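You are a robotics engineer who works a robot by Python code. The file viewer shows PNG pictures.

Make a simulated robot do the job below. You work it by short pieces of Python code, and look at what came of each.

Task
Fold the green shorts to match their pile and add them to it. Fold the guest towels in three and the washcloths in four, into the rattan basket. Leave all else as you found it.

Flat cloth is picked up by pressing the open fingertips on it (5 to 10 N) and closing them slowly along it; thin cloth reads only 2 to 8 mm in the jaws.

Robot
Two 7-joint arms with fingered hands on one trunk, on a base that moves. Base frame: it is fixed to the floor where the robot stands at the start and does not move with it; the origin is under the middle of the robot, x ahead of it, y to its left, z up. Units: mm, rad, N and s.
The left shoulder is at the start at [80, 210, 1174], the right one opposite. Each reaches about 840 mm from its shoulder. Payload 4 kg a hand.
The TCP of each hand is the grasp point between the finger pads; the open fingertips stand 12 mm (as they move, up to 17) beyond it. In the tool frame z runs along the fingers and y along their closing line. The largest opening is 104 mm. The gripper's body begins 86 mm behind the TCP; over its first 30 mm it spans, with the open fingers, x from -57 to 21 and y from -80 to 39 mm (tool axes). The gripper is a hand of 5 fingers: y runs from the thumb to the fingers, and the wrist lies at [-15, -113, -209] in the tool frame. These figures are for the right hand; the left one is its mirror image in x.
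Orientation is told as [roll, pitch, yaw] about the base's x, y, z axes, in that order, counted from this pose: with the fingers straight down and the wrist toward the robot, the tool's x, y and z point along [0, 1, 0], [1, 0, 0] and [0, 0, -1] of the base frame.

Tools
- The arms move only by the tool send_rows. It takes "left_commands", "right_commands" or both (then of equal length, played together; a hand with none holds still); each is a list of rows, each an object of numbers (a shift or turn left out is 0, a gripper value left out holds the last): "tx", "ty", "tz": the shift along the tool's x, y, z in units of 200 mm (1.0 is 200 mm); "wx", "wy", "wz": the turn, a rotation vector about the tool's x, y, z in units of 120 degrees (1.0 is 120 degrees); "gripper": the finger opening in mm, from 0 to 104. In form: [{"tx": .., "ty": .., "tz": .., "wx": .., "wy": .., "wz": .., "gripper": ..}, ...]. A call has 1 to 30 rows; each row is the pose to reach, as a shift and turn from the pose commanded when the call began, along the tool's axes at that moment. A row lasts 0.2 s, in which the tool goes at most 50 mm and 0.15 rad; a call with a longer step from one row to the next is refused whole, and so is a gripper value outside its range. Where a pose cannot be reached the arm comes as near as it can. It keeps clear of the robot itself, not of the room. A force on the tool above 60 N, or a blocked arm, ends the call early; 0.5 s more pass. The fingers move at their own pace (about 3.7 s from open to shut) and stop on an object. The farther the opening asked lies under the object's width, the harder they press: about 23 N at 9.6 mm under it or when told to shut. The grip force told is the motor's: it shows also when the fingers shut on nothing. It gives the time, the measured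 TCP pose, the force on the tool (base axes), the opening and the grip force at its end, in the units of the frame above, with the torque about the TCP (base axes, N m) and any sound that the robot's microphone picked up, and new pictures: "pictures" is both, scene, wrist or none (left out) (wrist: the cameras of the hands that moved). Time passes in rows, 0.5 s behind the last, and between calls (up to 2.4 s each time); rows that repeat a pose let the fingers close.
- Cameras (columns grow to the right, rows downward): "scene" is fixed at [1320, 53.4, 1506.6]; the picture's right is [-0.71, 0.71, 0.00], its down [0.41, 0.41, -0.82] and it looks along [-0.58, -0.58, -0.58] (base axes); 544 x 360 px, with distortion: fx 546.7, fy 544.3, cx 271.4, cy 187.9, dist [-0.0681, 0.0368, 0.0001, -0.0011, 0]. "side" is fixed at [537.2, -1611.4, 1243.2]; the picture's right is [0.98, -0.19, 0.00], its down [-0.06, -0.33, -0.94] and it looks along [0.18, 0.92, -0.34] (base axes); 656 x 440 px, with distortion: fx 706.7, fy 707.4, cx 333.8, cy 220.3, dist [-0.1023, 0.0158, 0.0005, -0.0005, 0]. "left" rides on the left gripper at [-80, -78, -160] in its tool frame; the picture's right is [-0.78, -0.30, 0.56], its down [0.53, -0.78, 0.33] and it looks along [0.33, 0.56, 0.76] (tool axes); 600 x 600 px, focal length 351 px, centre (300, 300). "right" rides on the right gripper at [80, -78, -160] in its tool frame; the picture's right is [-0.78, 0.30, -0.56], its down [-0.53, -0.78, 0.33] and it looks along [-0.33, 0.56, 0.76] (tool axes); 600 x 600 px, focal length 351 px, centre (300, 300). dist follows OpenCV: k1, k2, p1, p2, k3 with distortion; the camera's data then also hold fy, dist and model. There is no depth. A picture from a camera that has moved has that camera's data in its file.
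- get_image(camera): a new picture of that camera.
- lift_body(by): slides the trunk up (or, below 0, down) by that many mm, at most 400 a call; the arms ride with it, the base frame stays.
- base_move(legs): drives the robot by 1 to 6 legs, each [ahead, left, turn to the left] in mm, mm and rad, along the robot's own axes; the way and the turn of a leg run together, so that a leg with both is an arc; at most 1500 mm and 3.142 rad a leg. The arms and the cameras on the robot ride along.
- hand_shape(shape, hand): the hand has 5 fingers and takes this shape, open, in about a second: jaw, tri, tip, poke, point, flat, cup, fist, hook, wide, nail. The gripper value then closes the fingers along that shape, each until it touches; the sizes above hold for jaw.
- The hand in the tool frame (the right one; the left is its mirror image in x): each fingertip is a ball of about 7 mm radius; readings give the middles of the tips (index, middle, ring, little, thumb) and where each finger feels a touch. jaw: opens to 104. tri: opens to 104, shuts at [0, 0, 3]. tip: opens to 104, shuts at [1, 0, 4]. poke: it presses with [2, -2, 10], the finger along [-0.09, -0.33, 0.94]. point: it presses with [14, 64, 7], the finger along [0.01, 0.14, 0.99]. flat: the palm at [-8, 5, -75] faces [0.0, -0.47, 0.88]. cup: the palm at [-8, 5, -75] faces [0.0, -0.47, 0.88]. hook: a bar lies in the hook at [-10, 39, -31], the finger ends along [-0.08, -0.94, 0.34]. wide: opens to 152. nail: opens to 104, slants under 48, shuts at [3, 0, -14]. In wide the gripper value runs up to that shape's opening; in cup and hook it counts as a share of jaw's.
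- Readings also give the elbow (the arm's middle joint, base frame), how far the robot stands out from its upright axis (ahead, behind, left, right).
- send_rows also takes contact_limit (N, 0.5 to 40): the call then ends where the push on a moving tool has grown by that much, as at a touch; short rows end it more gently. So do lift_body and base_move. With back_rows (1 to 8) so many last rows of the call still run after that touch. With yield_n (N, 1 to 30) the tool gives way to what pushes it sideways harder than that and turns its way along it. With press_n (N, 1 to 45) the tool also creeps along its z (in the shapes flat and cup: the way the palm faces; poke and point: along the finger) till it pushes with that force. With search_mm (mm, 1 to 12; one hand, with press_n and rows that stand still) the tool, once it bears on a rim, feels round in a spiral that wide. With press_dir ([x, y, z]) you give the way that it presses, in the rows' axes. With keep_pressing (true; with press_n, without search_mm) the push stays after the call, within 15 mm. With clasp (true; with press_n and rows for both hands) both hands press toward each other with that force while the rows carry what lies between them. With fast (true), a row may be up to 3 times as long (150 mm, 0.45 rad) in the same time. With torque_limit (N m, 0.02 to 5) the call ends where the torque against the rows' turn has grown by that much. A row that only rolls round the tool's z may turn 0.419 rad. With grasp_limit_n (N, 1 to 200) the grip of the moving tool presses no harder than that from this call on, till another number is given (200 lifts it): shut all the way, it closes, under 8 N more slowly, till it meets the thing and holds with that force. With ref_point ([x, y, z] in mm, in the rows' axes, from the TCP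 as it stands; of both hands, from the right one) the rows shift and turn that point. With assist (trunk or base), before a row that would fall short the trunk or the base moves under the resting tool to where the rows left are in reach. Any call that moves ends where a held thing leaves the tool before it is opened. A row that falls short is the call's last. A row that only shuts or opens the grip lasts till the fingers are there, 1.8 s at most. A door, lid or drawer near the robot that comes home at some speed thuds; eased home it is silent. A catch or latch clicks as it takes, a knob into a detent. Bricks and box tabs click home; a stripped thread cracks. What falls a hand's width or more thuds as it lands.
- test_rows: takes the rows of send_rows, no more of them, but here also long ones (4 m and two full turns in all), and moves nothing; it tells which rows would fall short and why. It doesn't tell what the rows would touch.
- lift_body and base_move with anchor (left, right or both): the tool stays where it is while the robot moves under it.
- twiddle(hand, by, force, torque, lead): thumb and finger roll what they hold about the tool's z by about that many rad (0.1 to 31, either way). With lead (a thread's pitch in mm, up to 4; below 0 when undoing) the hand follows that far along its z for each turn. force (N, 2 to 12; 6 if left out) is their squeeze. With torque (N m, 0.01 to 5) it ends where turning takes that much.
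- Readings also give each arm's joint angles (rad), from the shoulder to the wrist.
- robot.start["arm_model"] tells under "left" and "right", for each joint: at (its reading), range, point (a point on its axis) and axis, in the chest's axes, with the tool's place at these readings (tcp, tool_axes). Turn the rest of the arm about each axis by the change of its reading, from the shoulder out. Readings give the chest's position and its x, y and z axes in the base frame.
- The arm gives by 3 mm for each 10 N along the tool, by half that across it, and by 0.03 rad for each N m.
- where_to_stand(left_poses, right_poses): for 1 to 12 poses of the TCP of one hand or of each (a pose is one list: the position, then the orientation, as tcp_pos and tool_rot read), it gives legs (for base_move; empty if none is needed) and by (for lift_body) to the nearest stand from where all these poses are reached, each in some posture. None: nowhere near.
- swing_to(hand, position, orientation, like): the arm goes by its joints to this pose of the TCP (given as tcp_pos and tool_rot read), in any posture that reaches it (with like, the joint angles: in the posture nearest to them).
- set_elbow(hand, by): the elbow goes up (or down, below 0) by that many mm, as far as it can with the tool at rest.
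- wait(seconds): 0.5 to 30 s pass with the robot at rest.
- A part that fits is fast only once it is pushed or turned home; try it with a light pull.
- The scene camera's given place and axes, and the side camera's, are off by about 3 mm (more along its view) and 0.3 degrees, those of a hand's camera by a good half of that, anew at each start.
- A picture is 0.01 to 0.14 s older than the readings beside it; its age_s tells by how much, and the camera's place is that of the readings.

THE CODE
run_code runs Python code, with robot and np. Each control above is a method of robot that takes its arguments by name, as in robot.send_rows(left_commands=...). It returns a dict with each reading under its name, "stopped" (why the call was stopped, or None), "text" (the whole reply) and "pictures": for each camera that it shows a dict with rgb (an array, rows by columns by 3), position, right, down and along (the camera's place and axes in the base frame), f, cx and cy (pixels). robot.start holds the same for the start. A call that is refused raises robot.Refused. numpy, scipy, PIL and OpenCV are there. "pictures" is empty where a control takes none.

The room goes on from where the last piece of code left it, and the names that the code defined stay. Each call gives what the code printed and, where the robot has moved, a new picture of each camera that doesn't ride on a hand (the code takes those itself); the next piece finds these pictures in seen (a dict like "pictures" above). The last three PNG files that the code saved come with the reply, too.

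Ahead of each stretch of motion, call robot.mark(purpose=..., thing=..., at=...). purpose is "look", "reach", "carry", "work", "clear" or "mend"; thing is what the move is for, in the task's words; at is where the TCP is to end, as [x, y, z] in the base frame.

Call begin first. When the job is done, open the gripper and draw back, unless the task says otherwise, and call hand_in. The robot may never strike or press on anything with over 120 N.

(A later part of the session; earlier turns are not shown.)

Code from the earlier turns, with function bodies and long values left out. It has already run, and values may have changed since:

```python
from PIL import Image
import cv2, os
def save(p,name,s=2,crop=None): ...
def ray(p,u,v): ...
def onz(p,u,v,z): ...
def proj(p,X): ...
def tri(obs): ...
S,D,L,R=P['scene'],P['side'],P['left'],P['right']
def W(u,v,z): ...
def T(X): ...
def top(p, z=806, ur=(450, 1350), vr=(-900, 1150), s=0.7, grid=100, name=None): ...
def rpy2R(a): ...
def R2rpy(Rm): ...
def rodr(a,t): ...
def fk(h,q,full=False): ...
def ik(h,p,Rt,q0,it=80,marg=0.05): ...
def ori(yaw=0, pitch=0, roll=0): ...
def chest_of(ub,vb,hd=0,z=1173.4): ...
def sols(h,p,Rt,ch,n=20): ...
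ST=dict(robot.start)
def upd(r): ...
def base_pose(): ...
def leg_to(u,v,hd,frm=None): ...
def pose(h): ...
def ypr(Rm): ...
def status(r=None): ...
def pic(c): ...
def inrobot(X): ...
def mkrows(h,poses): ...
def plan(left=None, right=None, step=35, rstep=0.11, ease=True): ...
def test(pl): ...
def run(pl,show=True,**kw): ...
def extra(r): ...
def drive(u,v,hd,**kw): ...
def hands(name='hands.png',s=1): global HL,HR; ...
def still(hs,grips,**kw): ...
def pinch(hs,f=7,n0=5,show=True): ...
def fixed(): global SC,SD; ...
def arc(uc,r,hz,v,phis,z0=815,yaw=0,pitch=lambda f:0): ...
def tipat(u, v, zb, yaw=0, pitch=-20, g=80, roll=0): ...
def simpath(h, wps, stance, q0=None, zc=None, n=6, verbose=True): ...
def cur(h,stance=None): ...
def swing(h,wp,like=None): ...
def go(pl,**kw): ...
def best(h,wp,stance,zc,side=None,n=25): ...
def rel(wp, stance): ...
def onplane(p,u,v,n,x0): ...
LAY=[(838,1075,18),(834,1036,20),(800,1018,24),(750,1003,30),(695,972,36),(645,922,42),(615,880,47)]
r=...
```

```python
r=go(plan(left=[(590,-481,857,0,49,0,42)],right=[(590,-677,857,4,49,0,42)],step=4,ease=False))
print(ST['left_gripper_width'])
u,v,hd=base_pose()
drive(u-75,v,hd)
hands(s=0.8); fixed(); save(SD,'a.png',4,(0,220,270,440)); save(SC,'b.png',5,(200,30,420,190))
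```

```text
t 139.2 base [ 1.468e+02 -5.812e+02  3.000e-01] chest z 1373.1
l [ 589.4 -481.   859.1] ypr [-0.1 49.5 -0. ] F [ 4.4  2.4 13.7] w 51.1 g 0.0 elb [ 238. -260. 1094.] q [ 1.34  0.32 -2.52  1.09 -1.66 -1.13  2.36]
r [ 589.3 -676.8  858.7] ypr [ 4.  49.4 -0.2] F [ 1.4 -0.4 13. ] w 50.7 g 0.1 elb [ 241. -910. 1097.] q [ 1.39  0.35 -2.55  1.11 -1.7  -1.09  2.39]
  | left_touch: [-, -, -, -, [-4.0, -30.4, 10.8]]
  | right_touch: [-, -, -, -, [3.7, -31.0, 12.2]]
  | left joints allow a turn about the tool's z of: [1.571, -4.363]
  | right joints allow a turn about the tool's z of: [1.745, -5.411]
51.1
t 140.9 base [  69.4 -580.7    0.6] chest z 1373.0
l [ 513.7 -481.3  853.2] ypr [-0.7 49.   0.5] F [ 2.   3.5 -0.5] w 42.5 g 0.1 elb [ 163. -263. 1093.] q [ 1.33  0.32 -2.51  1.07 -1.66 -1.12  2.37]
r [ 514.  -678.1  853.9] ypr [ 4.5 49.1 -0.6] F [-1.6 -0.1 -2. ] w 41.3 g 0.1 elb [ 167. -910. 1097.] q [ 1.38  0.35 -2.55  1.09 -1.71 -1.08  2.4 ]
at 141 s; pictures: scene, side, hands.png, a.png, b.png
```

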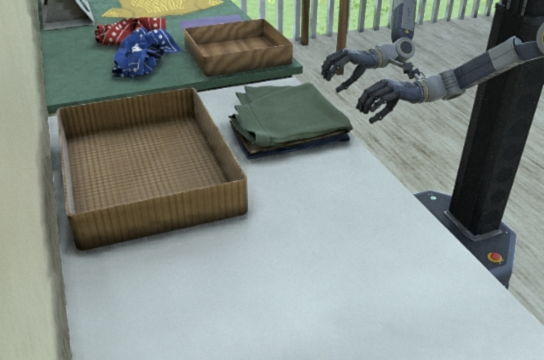

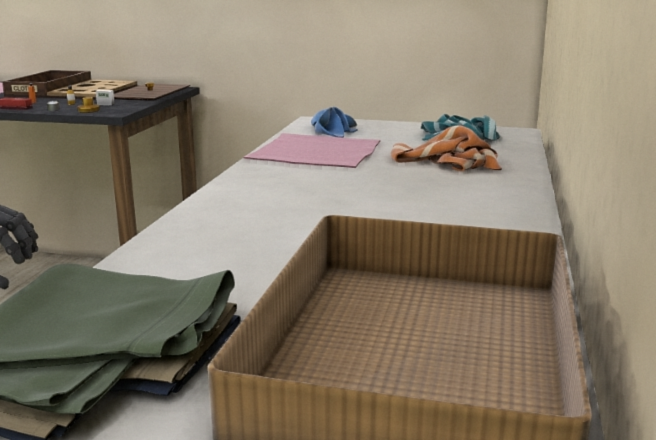

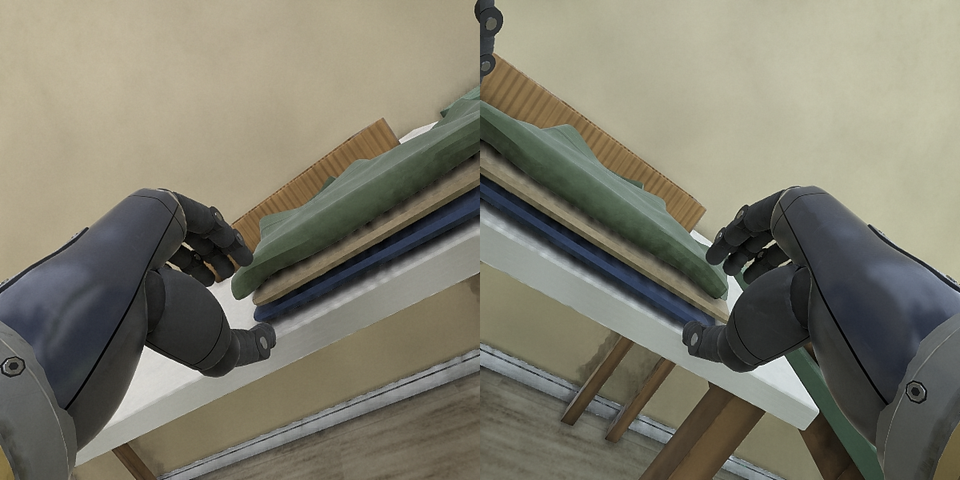

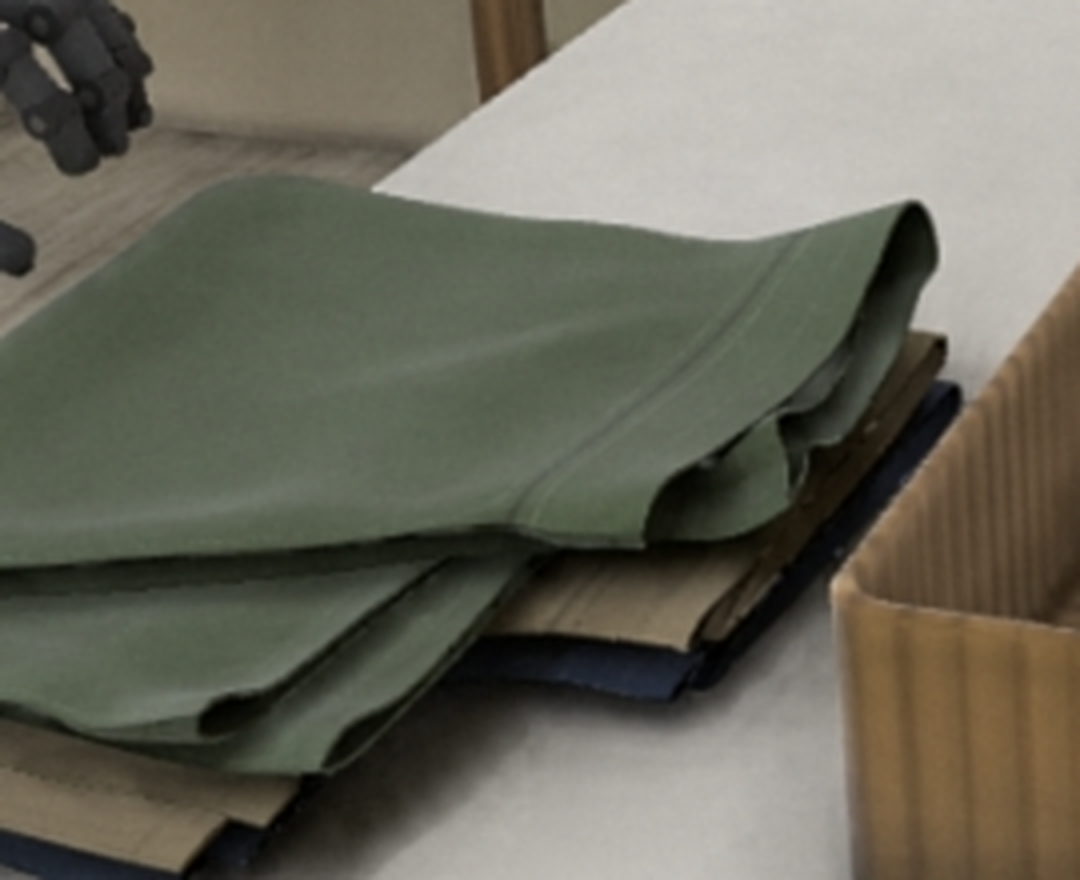

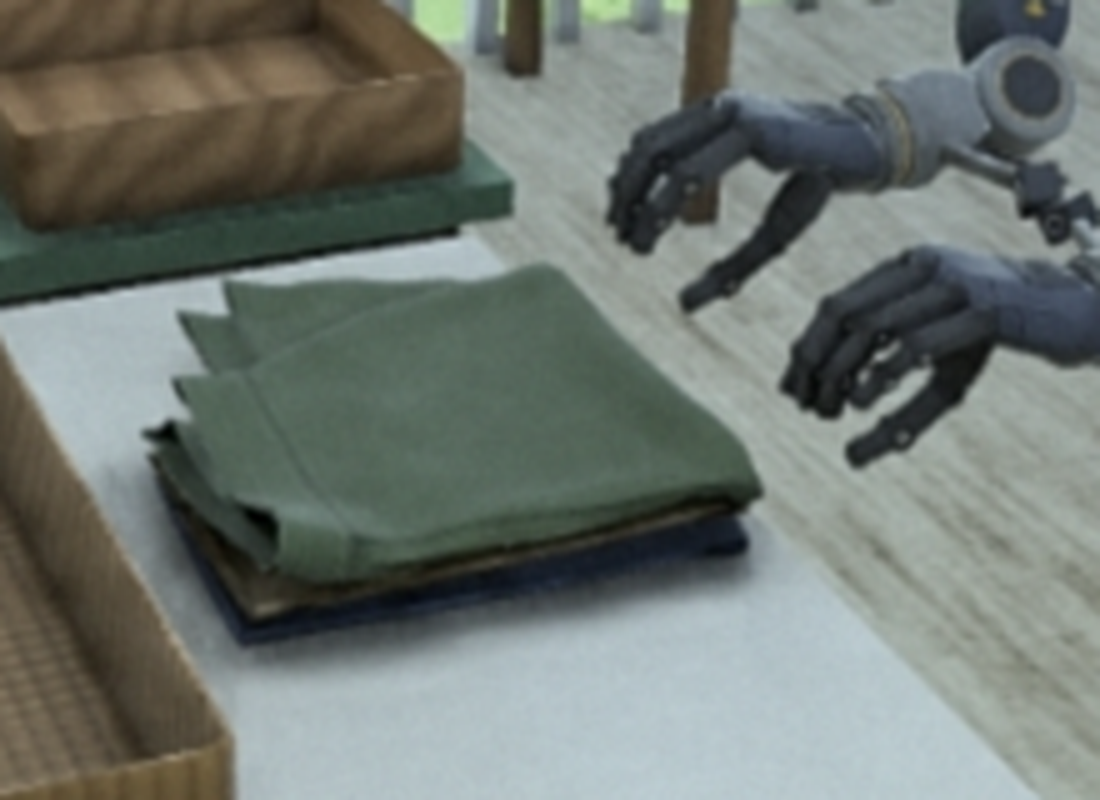

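```python
robot.mark(purpose='reach',thing='orange guest towel',at=list(W(1000,480,1050)))
r=go(plan(left=[(520,-470,930,0,35,0,50),(600,-420,1070,0,0,0,50)],right=[(520,-690,930,4,35,0,50),(600,-740,1070,0,0,0,50)],step=40,rstep=0.13))
hands(s=0.8)
Image.fromarray(np.hstack([top(HL,842,(520,900),(-820,-380),1.3,50),top(HR,842,(520,900),(-820,-380),1.3,50)])).save('t1.png')
if r:
    drive(340,560,0); hands('h2.png')
```

```text
t 143.2 base [  69.5 -580.8    0.6] chest z 1373.7
l [ 601.4 -420.4 1069.4] ypr [-0.  -0.1 -0.3] F [0.6 1.5 0.1] w 48.8 g 0.0 elb [ 292. -202. 1170.] q [ 0.78  0.84 -1.3   1.77  0.44 -1.41  0.72]
r [ 601.3 -740.3 1070.1] ypr [-0.1 -0.2  0. ] F [-0.7  0.4  0.8] w 48.4 g 0.2 elb [ 311. -991. 1212.] q [ 0.83  1.01 -1.47  1.78  0.54 -1.35  0.89]
  | left joints allow a turn about the tool's z of: [3.316, -1.047]
  | right joints allow a turn about the tool's z of: [2.269, -3.491]
t 149.2 base [ 3.368e+02  5.850e+02 -1.000e-01] chest z 1373.6
l [ 869.5  743.7 1069.1] ypr [-0.4 -0.  -0.2] F [-1.2  3.1 -0.6] w 48.8 g 0.1 elb [ 561.  962. 1170.] q [ 0.78  0.84 -1.3   1.77  0.43 -1.41  0.72]
r [ 867.3  423.4 1069.7] ypr [-0.6 -0.1 -0.1] F [-0.3 -1.5  0.6] w 48.4 g 0.1 elb [ 575.  173. 1212.] q [ 0.84  1.01 -1.47  1.78  0.54 -1.35  0.89]
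at 149 s; pictures: scene, side, hands.png, t1.png, h2.png
```

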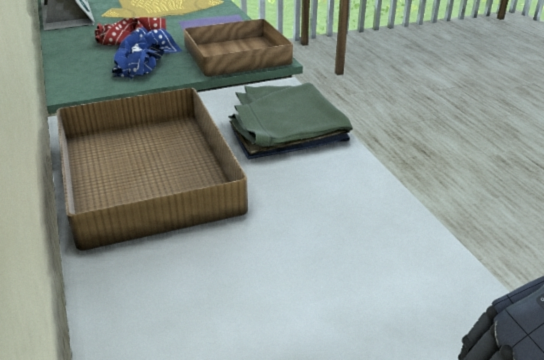

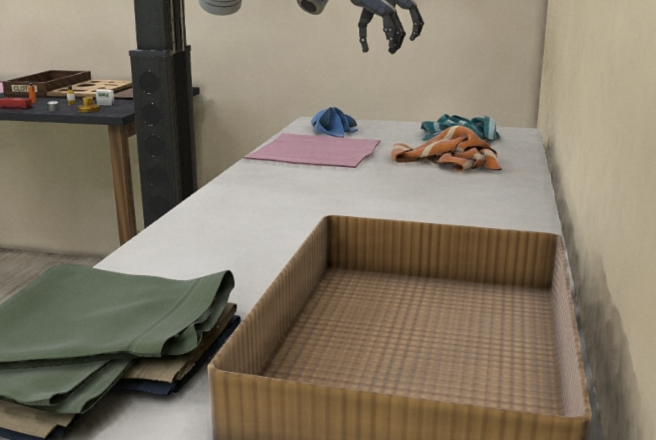

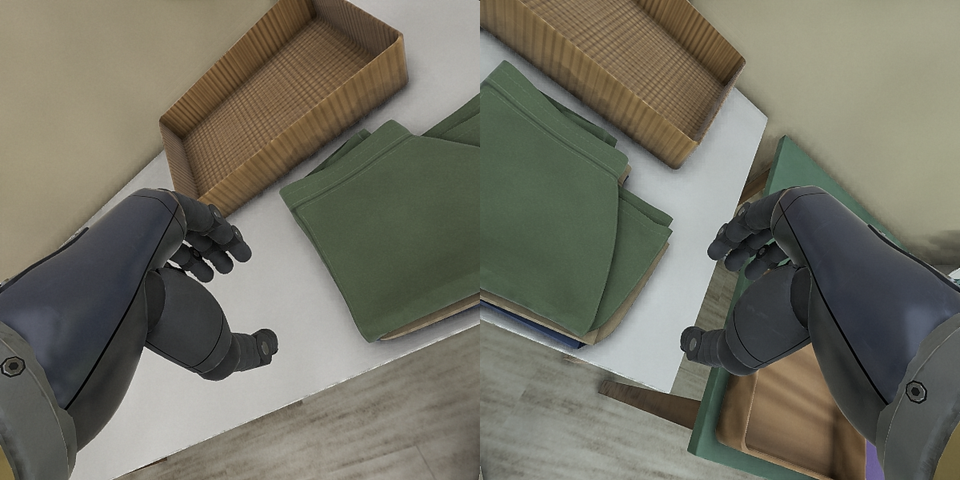

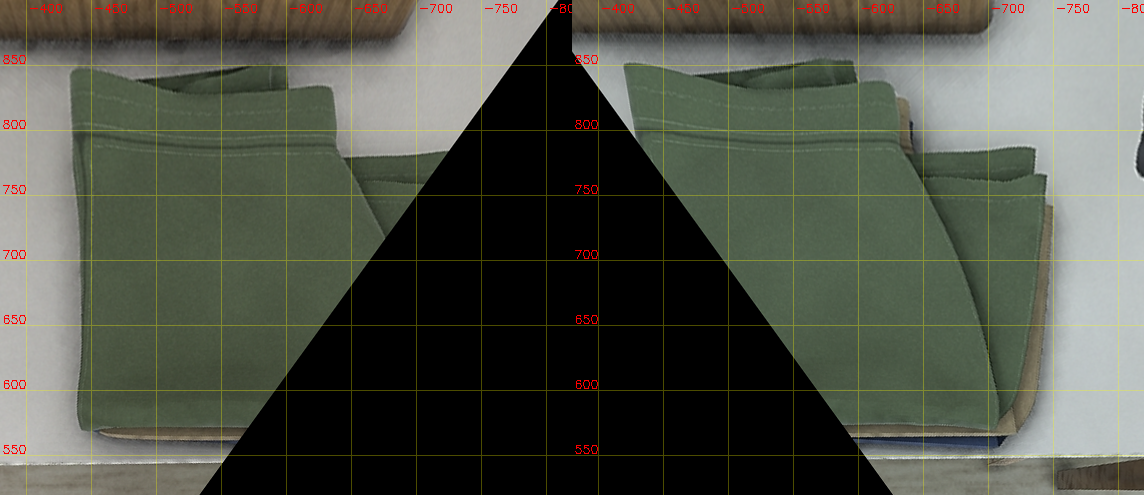

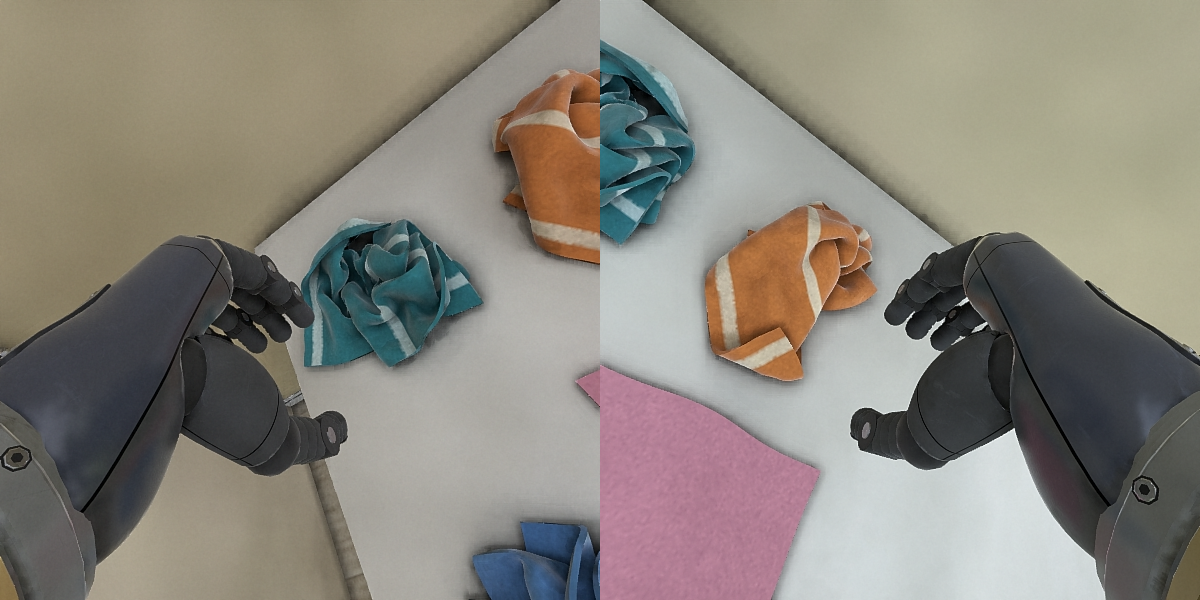

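```python
TL,TR=HL,HR
def zoom(p,crop,s,name=None,ticks=20):
    im=Image.fromarray(np.asarray(p['rgb']).astype(np.uint8)).crop(crop); im=np.array(im.resize((int(im.width*s),int(im.height*s)),Image.BICUBIC))
    for x in range(int(np.ceil(crop[0]/ticks))*ticks,crop[2],ticks):
        X=int((x+0.5-crop[0])*s); cv2.line(im,(X,0),(X,8),(255,0,0),1); cv2.putText(im,str(x),(X-12,20),0,0.4,(255,0,0),1)
    for y in range(int(np.ceil(crop[1]/ticks))*ticks,crop[3],ticks):
        Y=int((y+0.5-crop[1])*s); cv2.line(im,(0,Y),(8,Y),(255,0,0),1); cv2.putText(im,str(y),(10,Y+4),0,0.4,(255,0,0),1)
    if name: Image.fromarray(im).save(name)
    return im
def cat(ims,name):
    H=max(i.shape[0] for i in ims); Image.fromarray(np.hstack([np.pad(i,((0,H-i.shape[0]),(0,4),(0,0))) for i in ims])).save(name)
fixed()
cat([zoom(HR,(90,185,295,395),4.3),zoom(HL,(480,55,600,275),4.1)],'a.png')
cat([zoom(HL,(290,200,495,380),4.5),zoom(HR,(0,30,110,255),4)],'b.png')
zoom(SD,(380,105,510,180),10,'c.png')
```

```text
at 149 s; pictures: a.png, b.png, c.png
```

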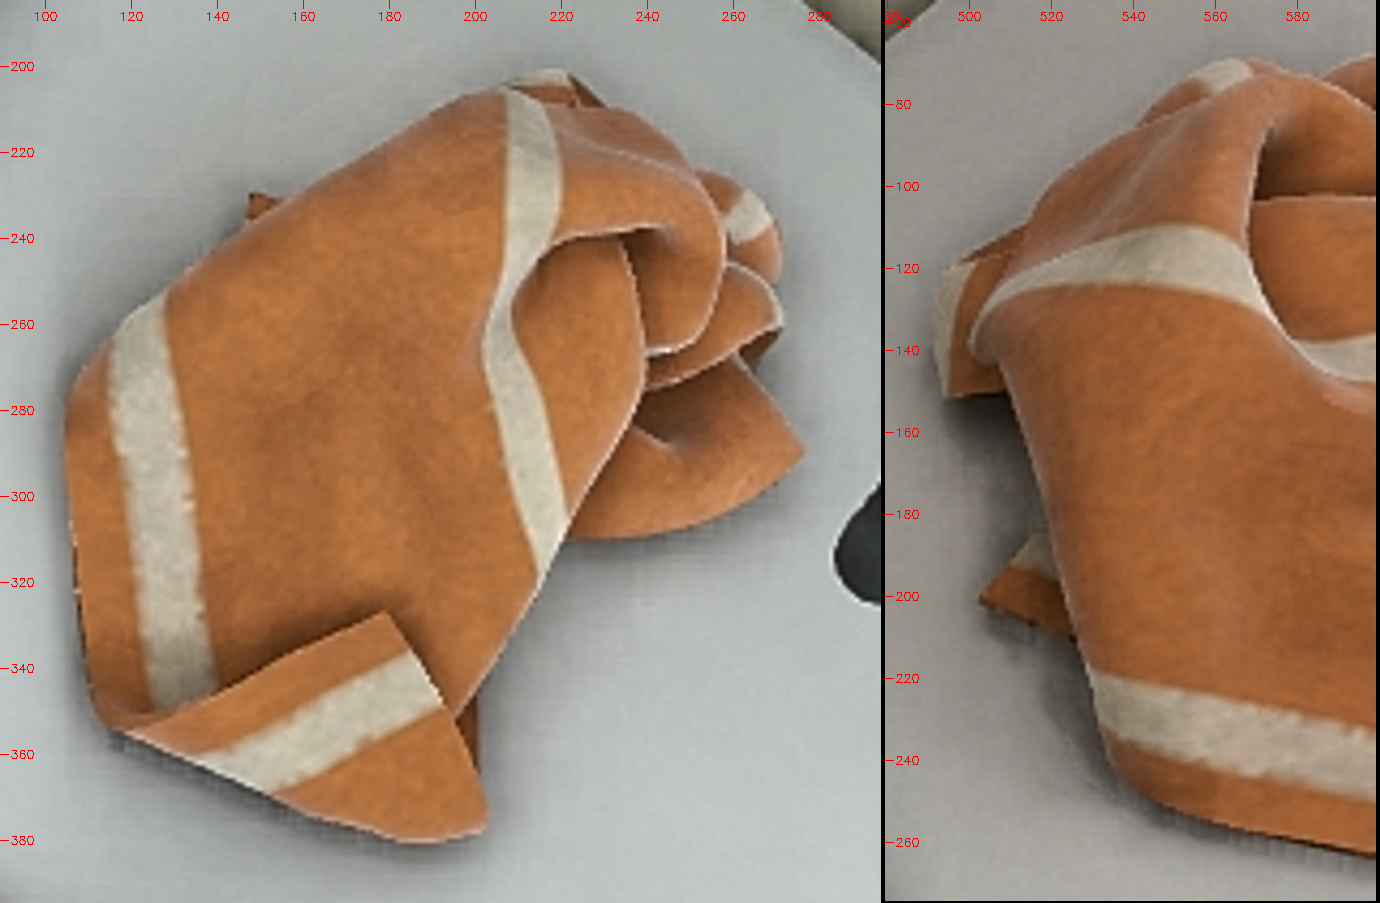

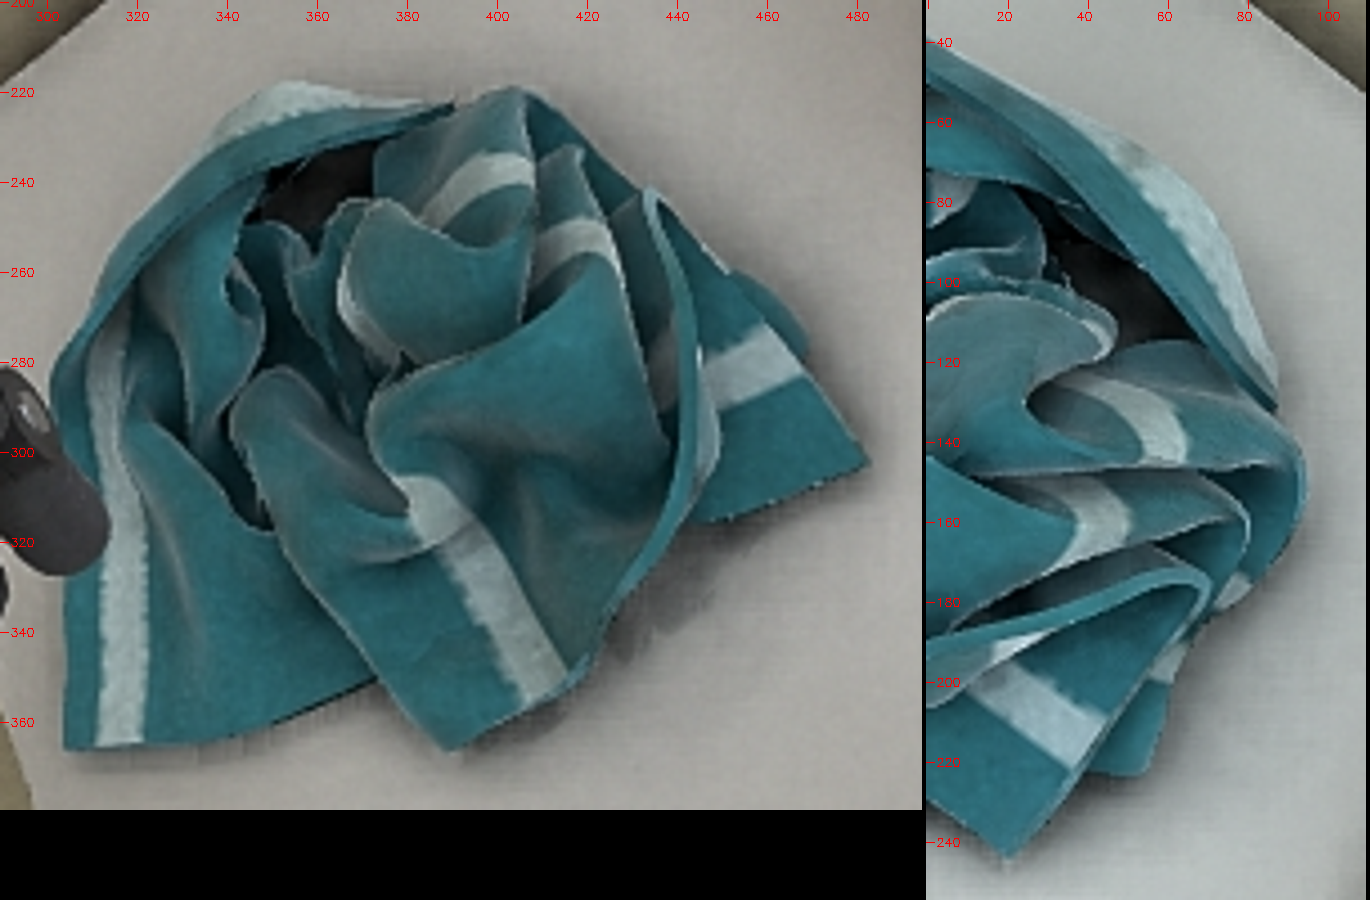

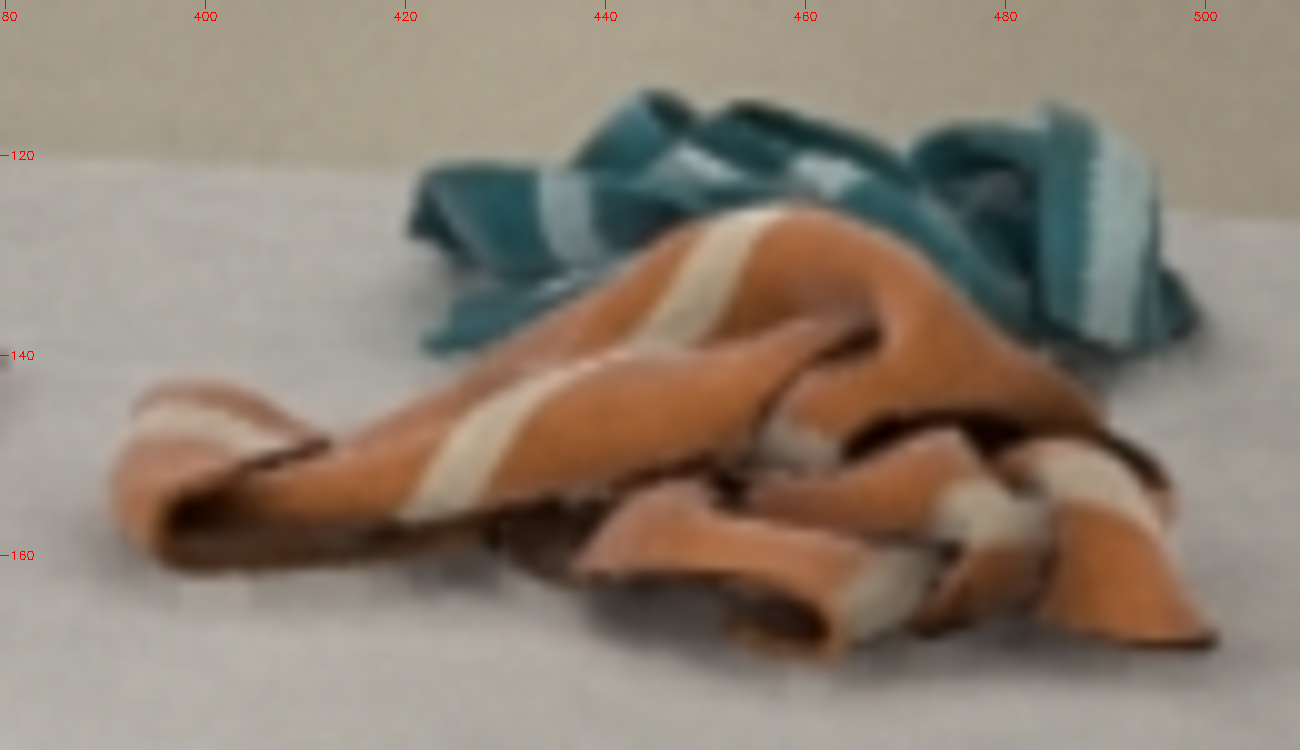

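```python
def tr(*obs):
    X,e=tri(list(obs)); return T(X).round().tolist(),e
print('A',tr((HR,179.5,327),(SD,412,149)))
print('foldR',tr((HR,202,377),(SD,396,161)))
print('B',tr((HL,502.5,201),(HR,148,230)))
print('stripe L',tr((HL,530,219),(HR,128,254)))
print('peak',tr((HL,550,110),(HR,218,235),(SD,458,126)))
print('far corner',tr((SD,501,169),(HR,222,202)))
print('teal C2',tr((HL,390,222.5),(HR,87,132),(SD,484,138)))
print('teal C3',tr((HL,483,302),(HR,20,244),(SD,422,139)))
print('teal C1',T(onz(HL,303.5,366,805)).round(),tr((HL,303.5,366),(L,149,178)))
Image.fromarray(np.hstack([top(HR,820,(860,1220),(340,640),2.2,50),top(HL,815,(860,1220),(480,780),2.2,50)])).save('t1.png')
zoom(L,(140,20,330,190),6,'a.png')
```

```text
A ([949.0, 458.0, 826.0], [2.7, 2.7])
foldR ([916.0, 403.0, 807.0], [1.1, 1.1])
B ([1046.0, 550.0, 815.0], [1.2, 1.2])
stripe L ([995.0, 549.0, 833.0], [0.4, 0.4])
peak ([1055.0, 481.0, 884.0], [5.1, 3.8, 1.4])
far corner ([1172.0, 492.0, 786.0], [9.1, 9.1])
teal C2 ([1115.0, 671.0, 817.0], [1.2, 2.9, 2.3])
teal C3 ([950.0, 636.0, 811.0], [1.2, 1.7, 0.7])
teal C1 [1000.  880.  805.] ([1004.0, 882.0, 799.0], [1.1, 1.1])
at 149 s; pictures: t1.png, a.png
```

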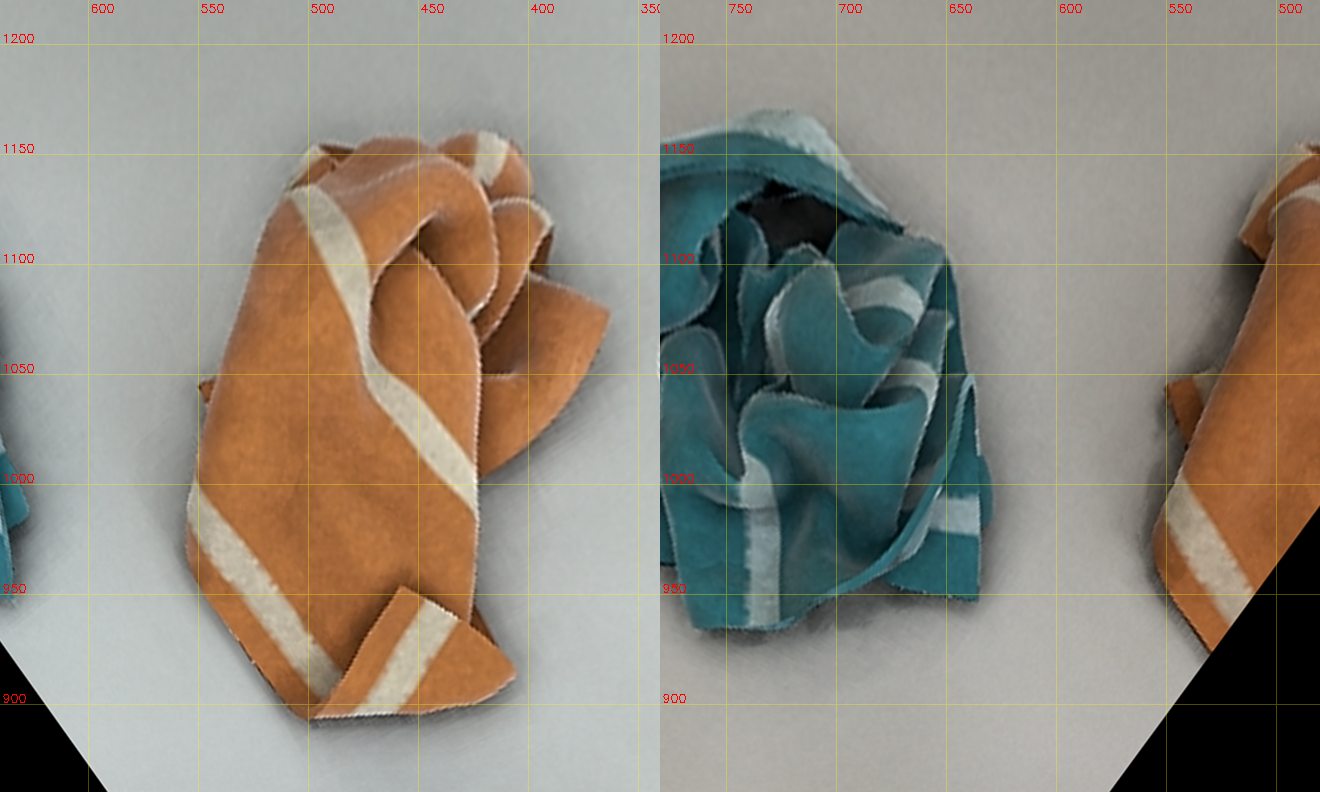

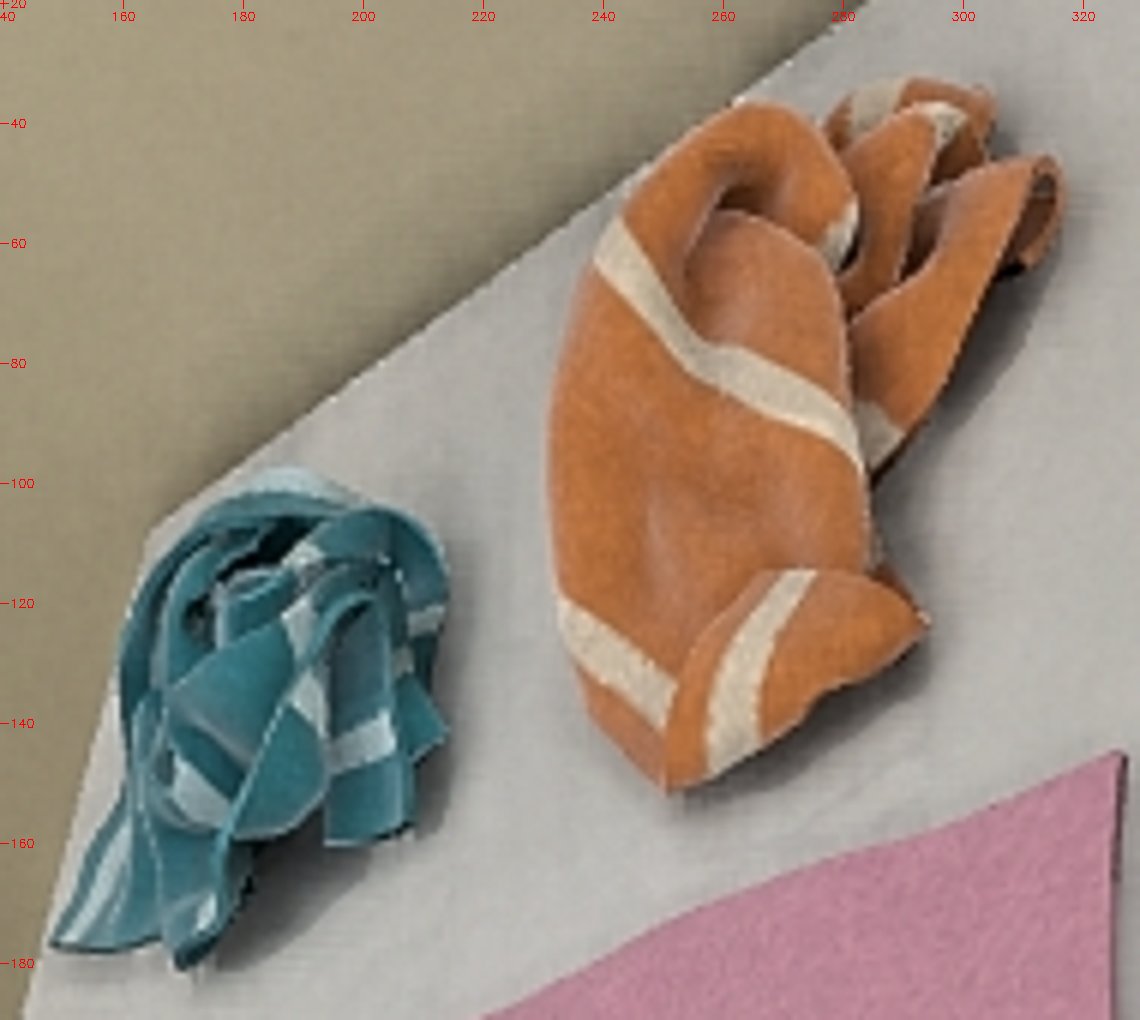

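```python
robot.mark(purpose='reach',thing='orange guest towel (corner)',at=list(W(929,455,824)))
drive(405,520,0)
r=upd(robot.lift_body(by=-130))
r=go(plan(left=[(950,690,950,-12,0,0,50),(960,680,950,-25,0,0,50)],right=[(925,430,930,50,0,0,70),(929,455,880,99,0,0,70)],step=35,rstep=0.13))
hands()
```

```text
t 150.9 base [4.043e+02 5.197e+02 2.000e-01] chest z 1373.6
l [ 937.9  675.3 1069.1] ypr [-0.4 -0.1  0. ] F [-3.   0.1 -1. ] w 48.8 g 0.0 elb [ 629.  897. 1170.] q [ 0.78  0.84 -1.3   1.77  0.43 -1.41  0.72]
r [ 935.6  354.9 1068.8] ypr [-0.6 -0.2  0.1] F [ 0.1 -0.9  0.8] w 48.4 g 0.0 elb [ 642.  107. 1212.] q [ 0.84  1.01 -1.47  1.79  0.54 -1.35  0.89]
t 157.2 base [4.04e+02 5.20e+02 2.00e-01] chest z 1243.9
l [960.1 678.6 949.2] ypr [-25.  -0.   0.] F [-2.7  0.4  0.5] w 48.8 g 0.1 elb [ 636.  915. 1063.] q [ 0.81  0.94 -1.25  1.62  0.82 -1.22  0.17]
r [930.  455.4 878.5] ypr [99. -0.  0.] F [0.2 0.8 1.5] w 71.4 g 0.1 elb [ 716.  169. 1108.] q [ 0.48  1.11 -1.41  1.06  1.71 -1.25 -1.29]
  | left joints allow a turn about the tool's z of: [2.443, -2.967]
  | right joints allow a turn about the tool's z of: [4.189, -1.571]
at 157 s; pictures: scene, side, hands.png
```

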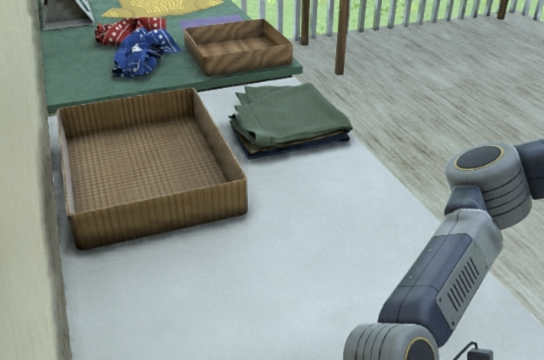

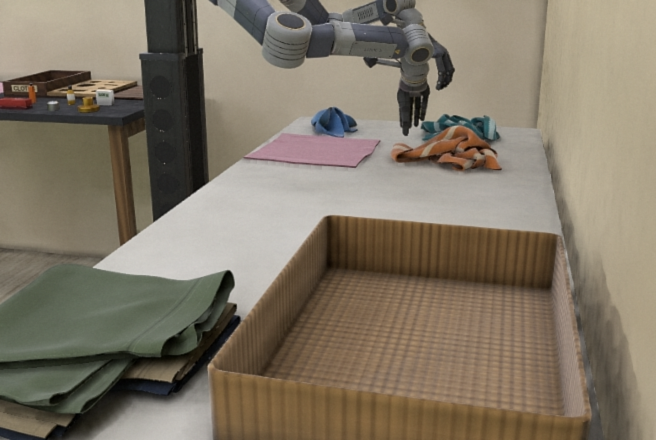

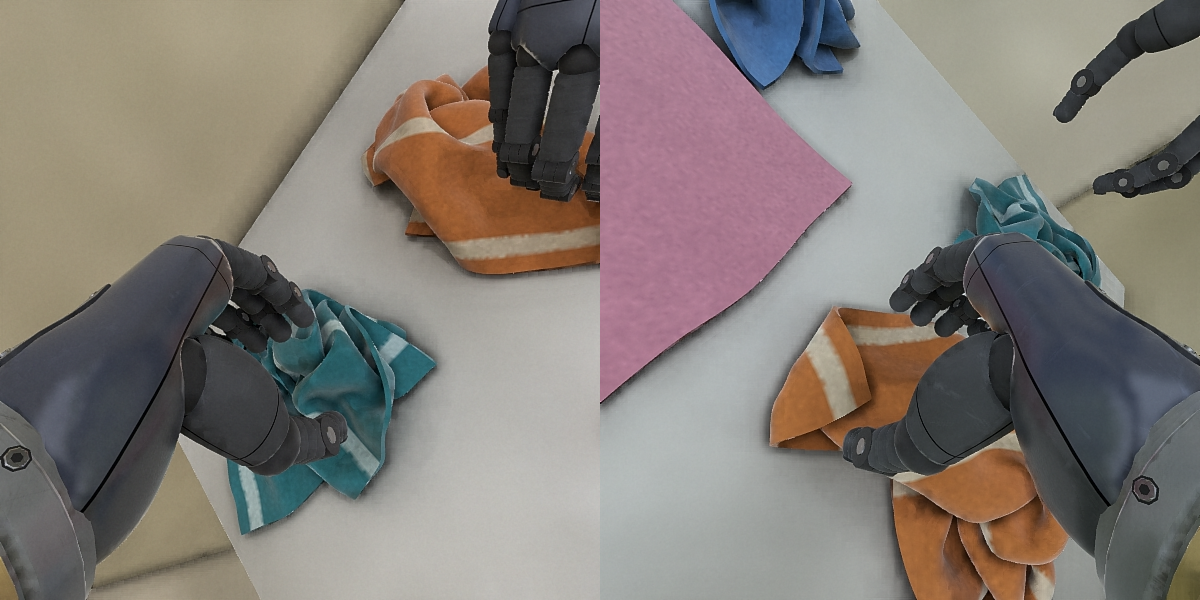

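```python
zoom(HR,(150,290,330,470),5,'a.png')
print('A',tr((HR,269,400),(TR,179.5,327),(SD,412,149)))
print('stripe edge',tr((HR,257,406),(TR,186,336)),tr((HR,236,420),(TR,193,349)))
print('loop L',tr((HR,233,307),(TR,118,355)),'loop R',tr((HR,170,444),(TR,202,377)))
print('B',tr((HL,405,235),(TL,502.5,201),(TR,148,230)))
print('teal C3',tr((HL,437,365),(TL,483,302)),'C1',tr((HL,241,534),(TL,303.5,366)),'C4?',tr((HL,357,499),(TL,389,366)))
```

```text
A ([949.0, 456.0, 826.0], [2.2, 3.5, 2.4])
stripe edge ([945.0, 446.0, 824.0], [1.5, 1.5]) ([937.0, 431.0, 822.0], [0.5, 0.5])
loop L ([894.0, 497.0, 814.0], [1.1, 1.1]) loop R ([916.0, 402.0, 806.0], [2.1, 2.1])
B ([1047.0, 550.0, 812.0], [1.0, 1.0, 1.6])
teal C3 ([944.0, 636.0, 826.0], [0.3, 0.3]) C1 ([1000.0, 880.0, 806.0], [0.5, 0.5]) C4? ([937.0, 766.0, 808.0], [1.1, 1.1])
at 157 s; pictures: a.png
```

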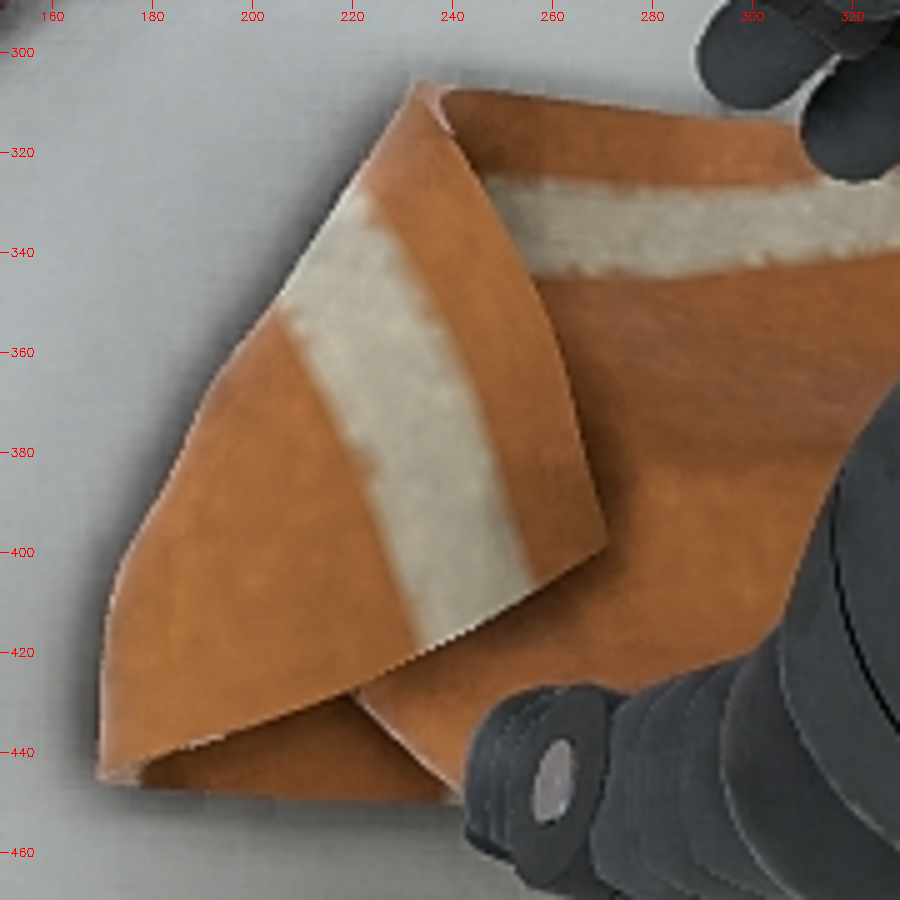

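```python
r=go(plan(right=[(932,454,826,99,0,0,62)],step=20),contact_limit=6)
h0=pic('right')
r=still(['right'],list(np.arange(56,3,-5))+[0,0]); status(r); extra(r)
HR=pic('right'); cat([zoom(h0,(170,260,400,490),2.8),zoom(HR,(170,260,400,490),2.8)],'a.png')
```

```text
t 159.8 base [4.04e+02 5.20e+02 2.00e-01] chest z 1243.9
l [960.  678.9 949.2] ypr [-25.   -0.   -0.1] F [-2.5  0.5  0.4] w 48.8 g 0.0 elb [ 636.  915. 1063.] q [ 0.81  0.94 -1.25  1.62  0.82 -1.22  0.18]
r [931.1 454.6 826.2] ypr [99. -0.  0.] F [-0.5 -0.7  1.2] w 62.8 g 0.1 elb [ 711.  185. 1085.] q [ 0.43  1.03 -1.4   0.93  1.68 -1.2  -1.41]
  | right joints allow a turn about the tool's z of: [4.014, -0.873]
t 164.5 base [4.04e+02 5.20e+02 2.00e-01] chest z 1243.9
l [959.9 678.8 949.3] ypr [-25.   -0.   -0.1] F [-2.4  0.4  0.3] w 48.8 g 0.0 elb [ 636.  915. 1063.] q [ 0.81  0.94 -1.25  1.62  0.82 -1.22  0.17]
r [931.8 454.  826.5] ypr [99. -0.  0.] F [-0.7 -0.4  1.4] w 6.6 g 23.0 elb [ 711.  185. 1086.] q [ 0.43  1.03 -1.4   0.93  1.68 -1.2  -1.41]
  | left_mean force: [-2.11, 1.43, 0.36]
  | right_mean force: [-0.73, -0.25, 1.45]
  | right joints allow a turn about the tool's z of: [4.014, -0.873]
at 165 s; pictures: scene, side, a.png
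```

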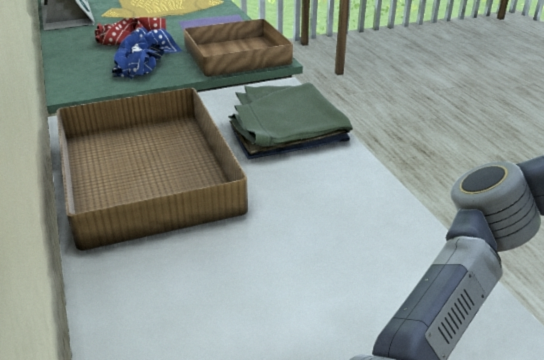

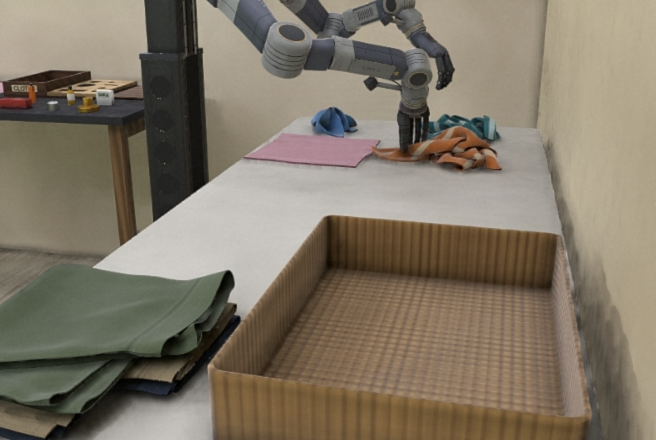

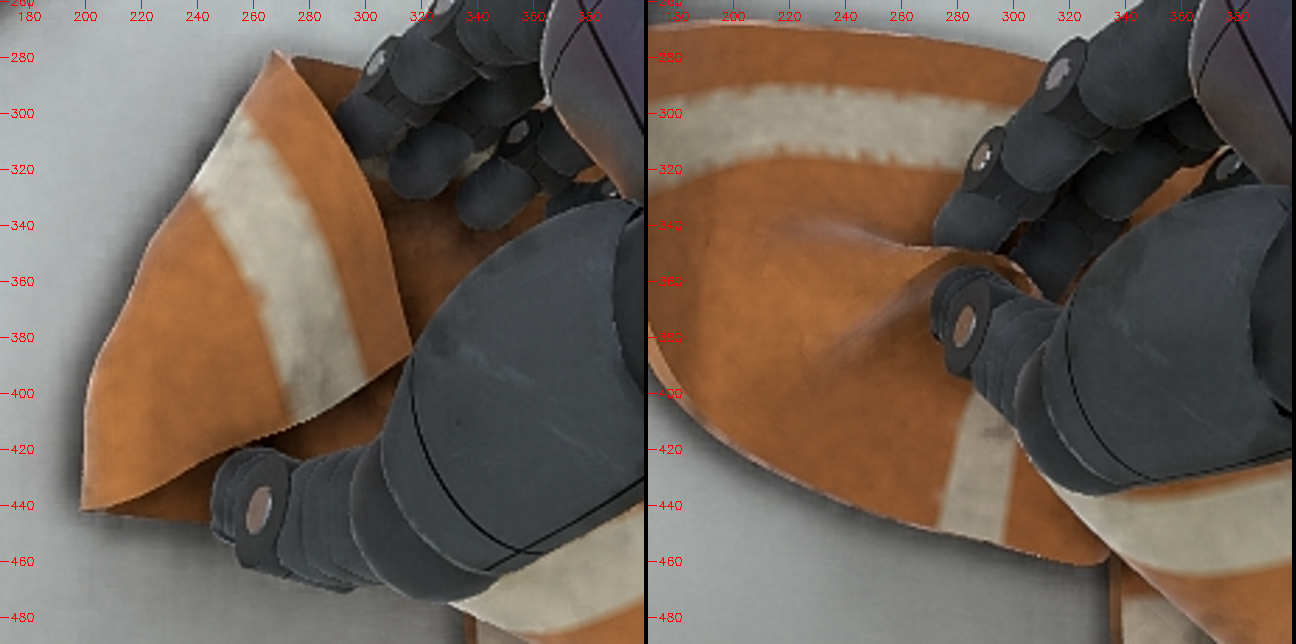

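```python
robot.mark(purpose='mend',thing='orange guest towel (corner sprang away)',at=list(W(865,450,880)))
H0=HR
still(['right'],[14,24,34])
r=go(plan(right=[(930,452,850,97,0,0,44),(885,440,890,80,0,0,44)],step=25))
hands(); fixed(); zoom(SD,(340,105,510,180),8,'c.png')
```

```text
t 167.9 base [4.04e+02 5.20e+02 2.00e-01] chest z 1243.1
l [959.8 678.6 949.4] ypr [-25.   -0.1  -0.1] F [-2.7  0.9 -0.4] w 48.8 g 0.1 elb [ 637.  915. 1063.] q [ 0.81  0.95 -1.25  1.62  0.82 -1.22  0.18]
r [884.3 439.7 890.4] ypr [80.1 -0.1 -0.2] F [-0.7 -0.3 -0.4] w 42.1 g 0.1 elb [ 662.  115. 1094.] q [ 0.76  1.05 -1.53  1.49  1.49 -1.07 -0.79]
  | right joints allow a turn about the tool's z of: [2.269, -2.443]
at 168 s; pictures: scene, side, hands.png, c.png
```

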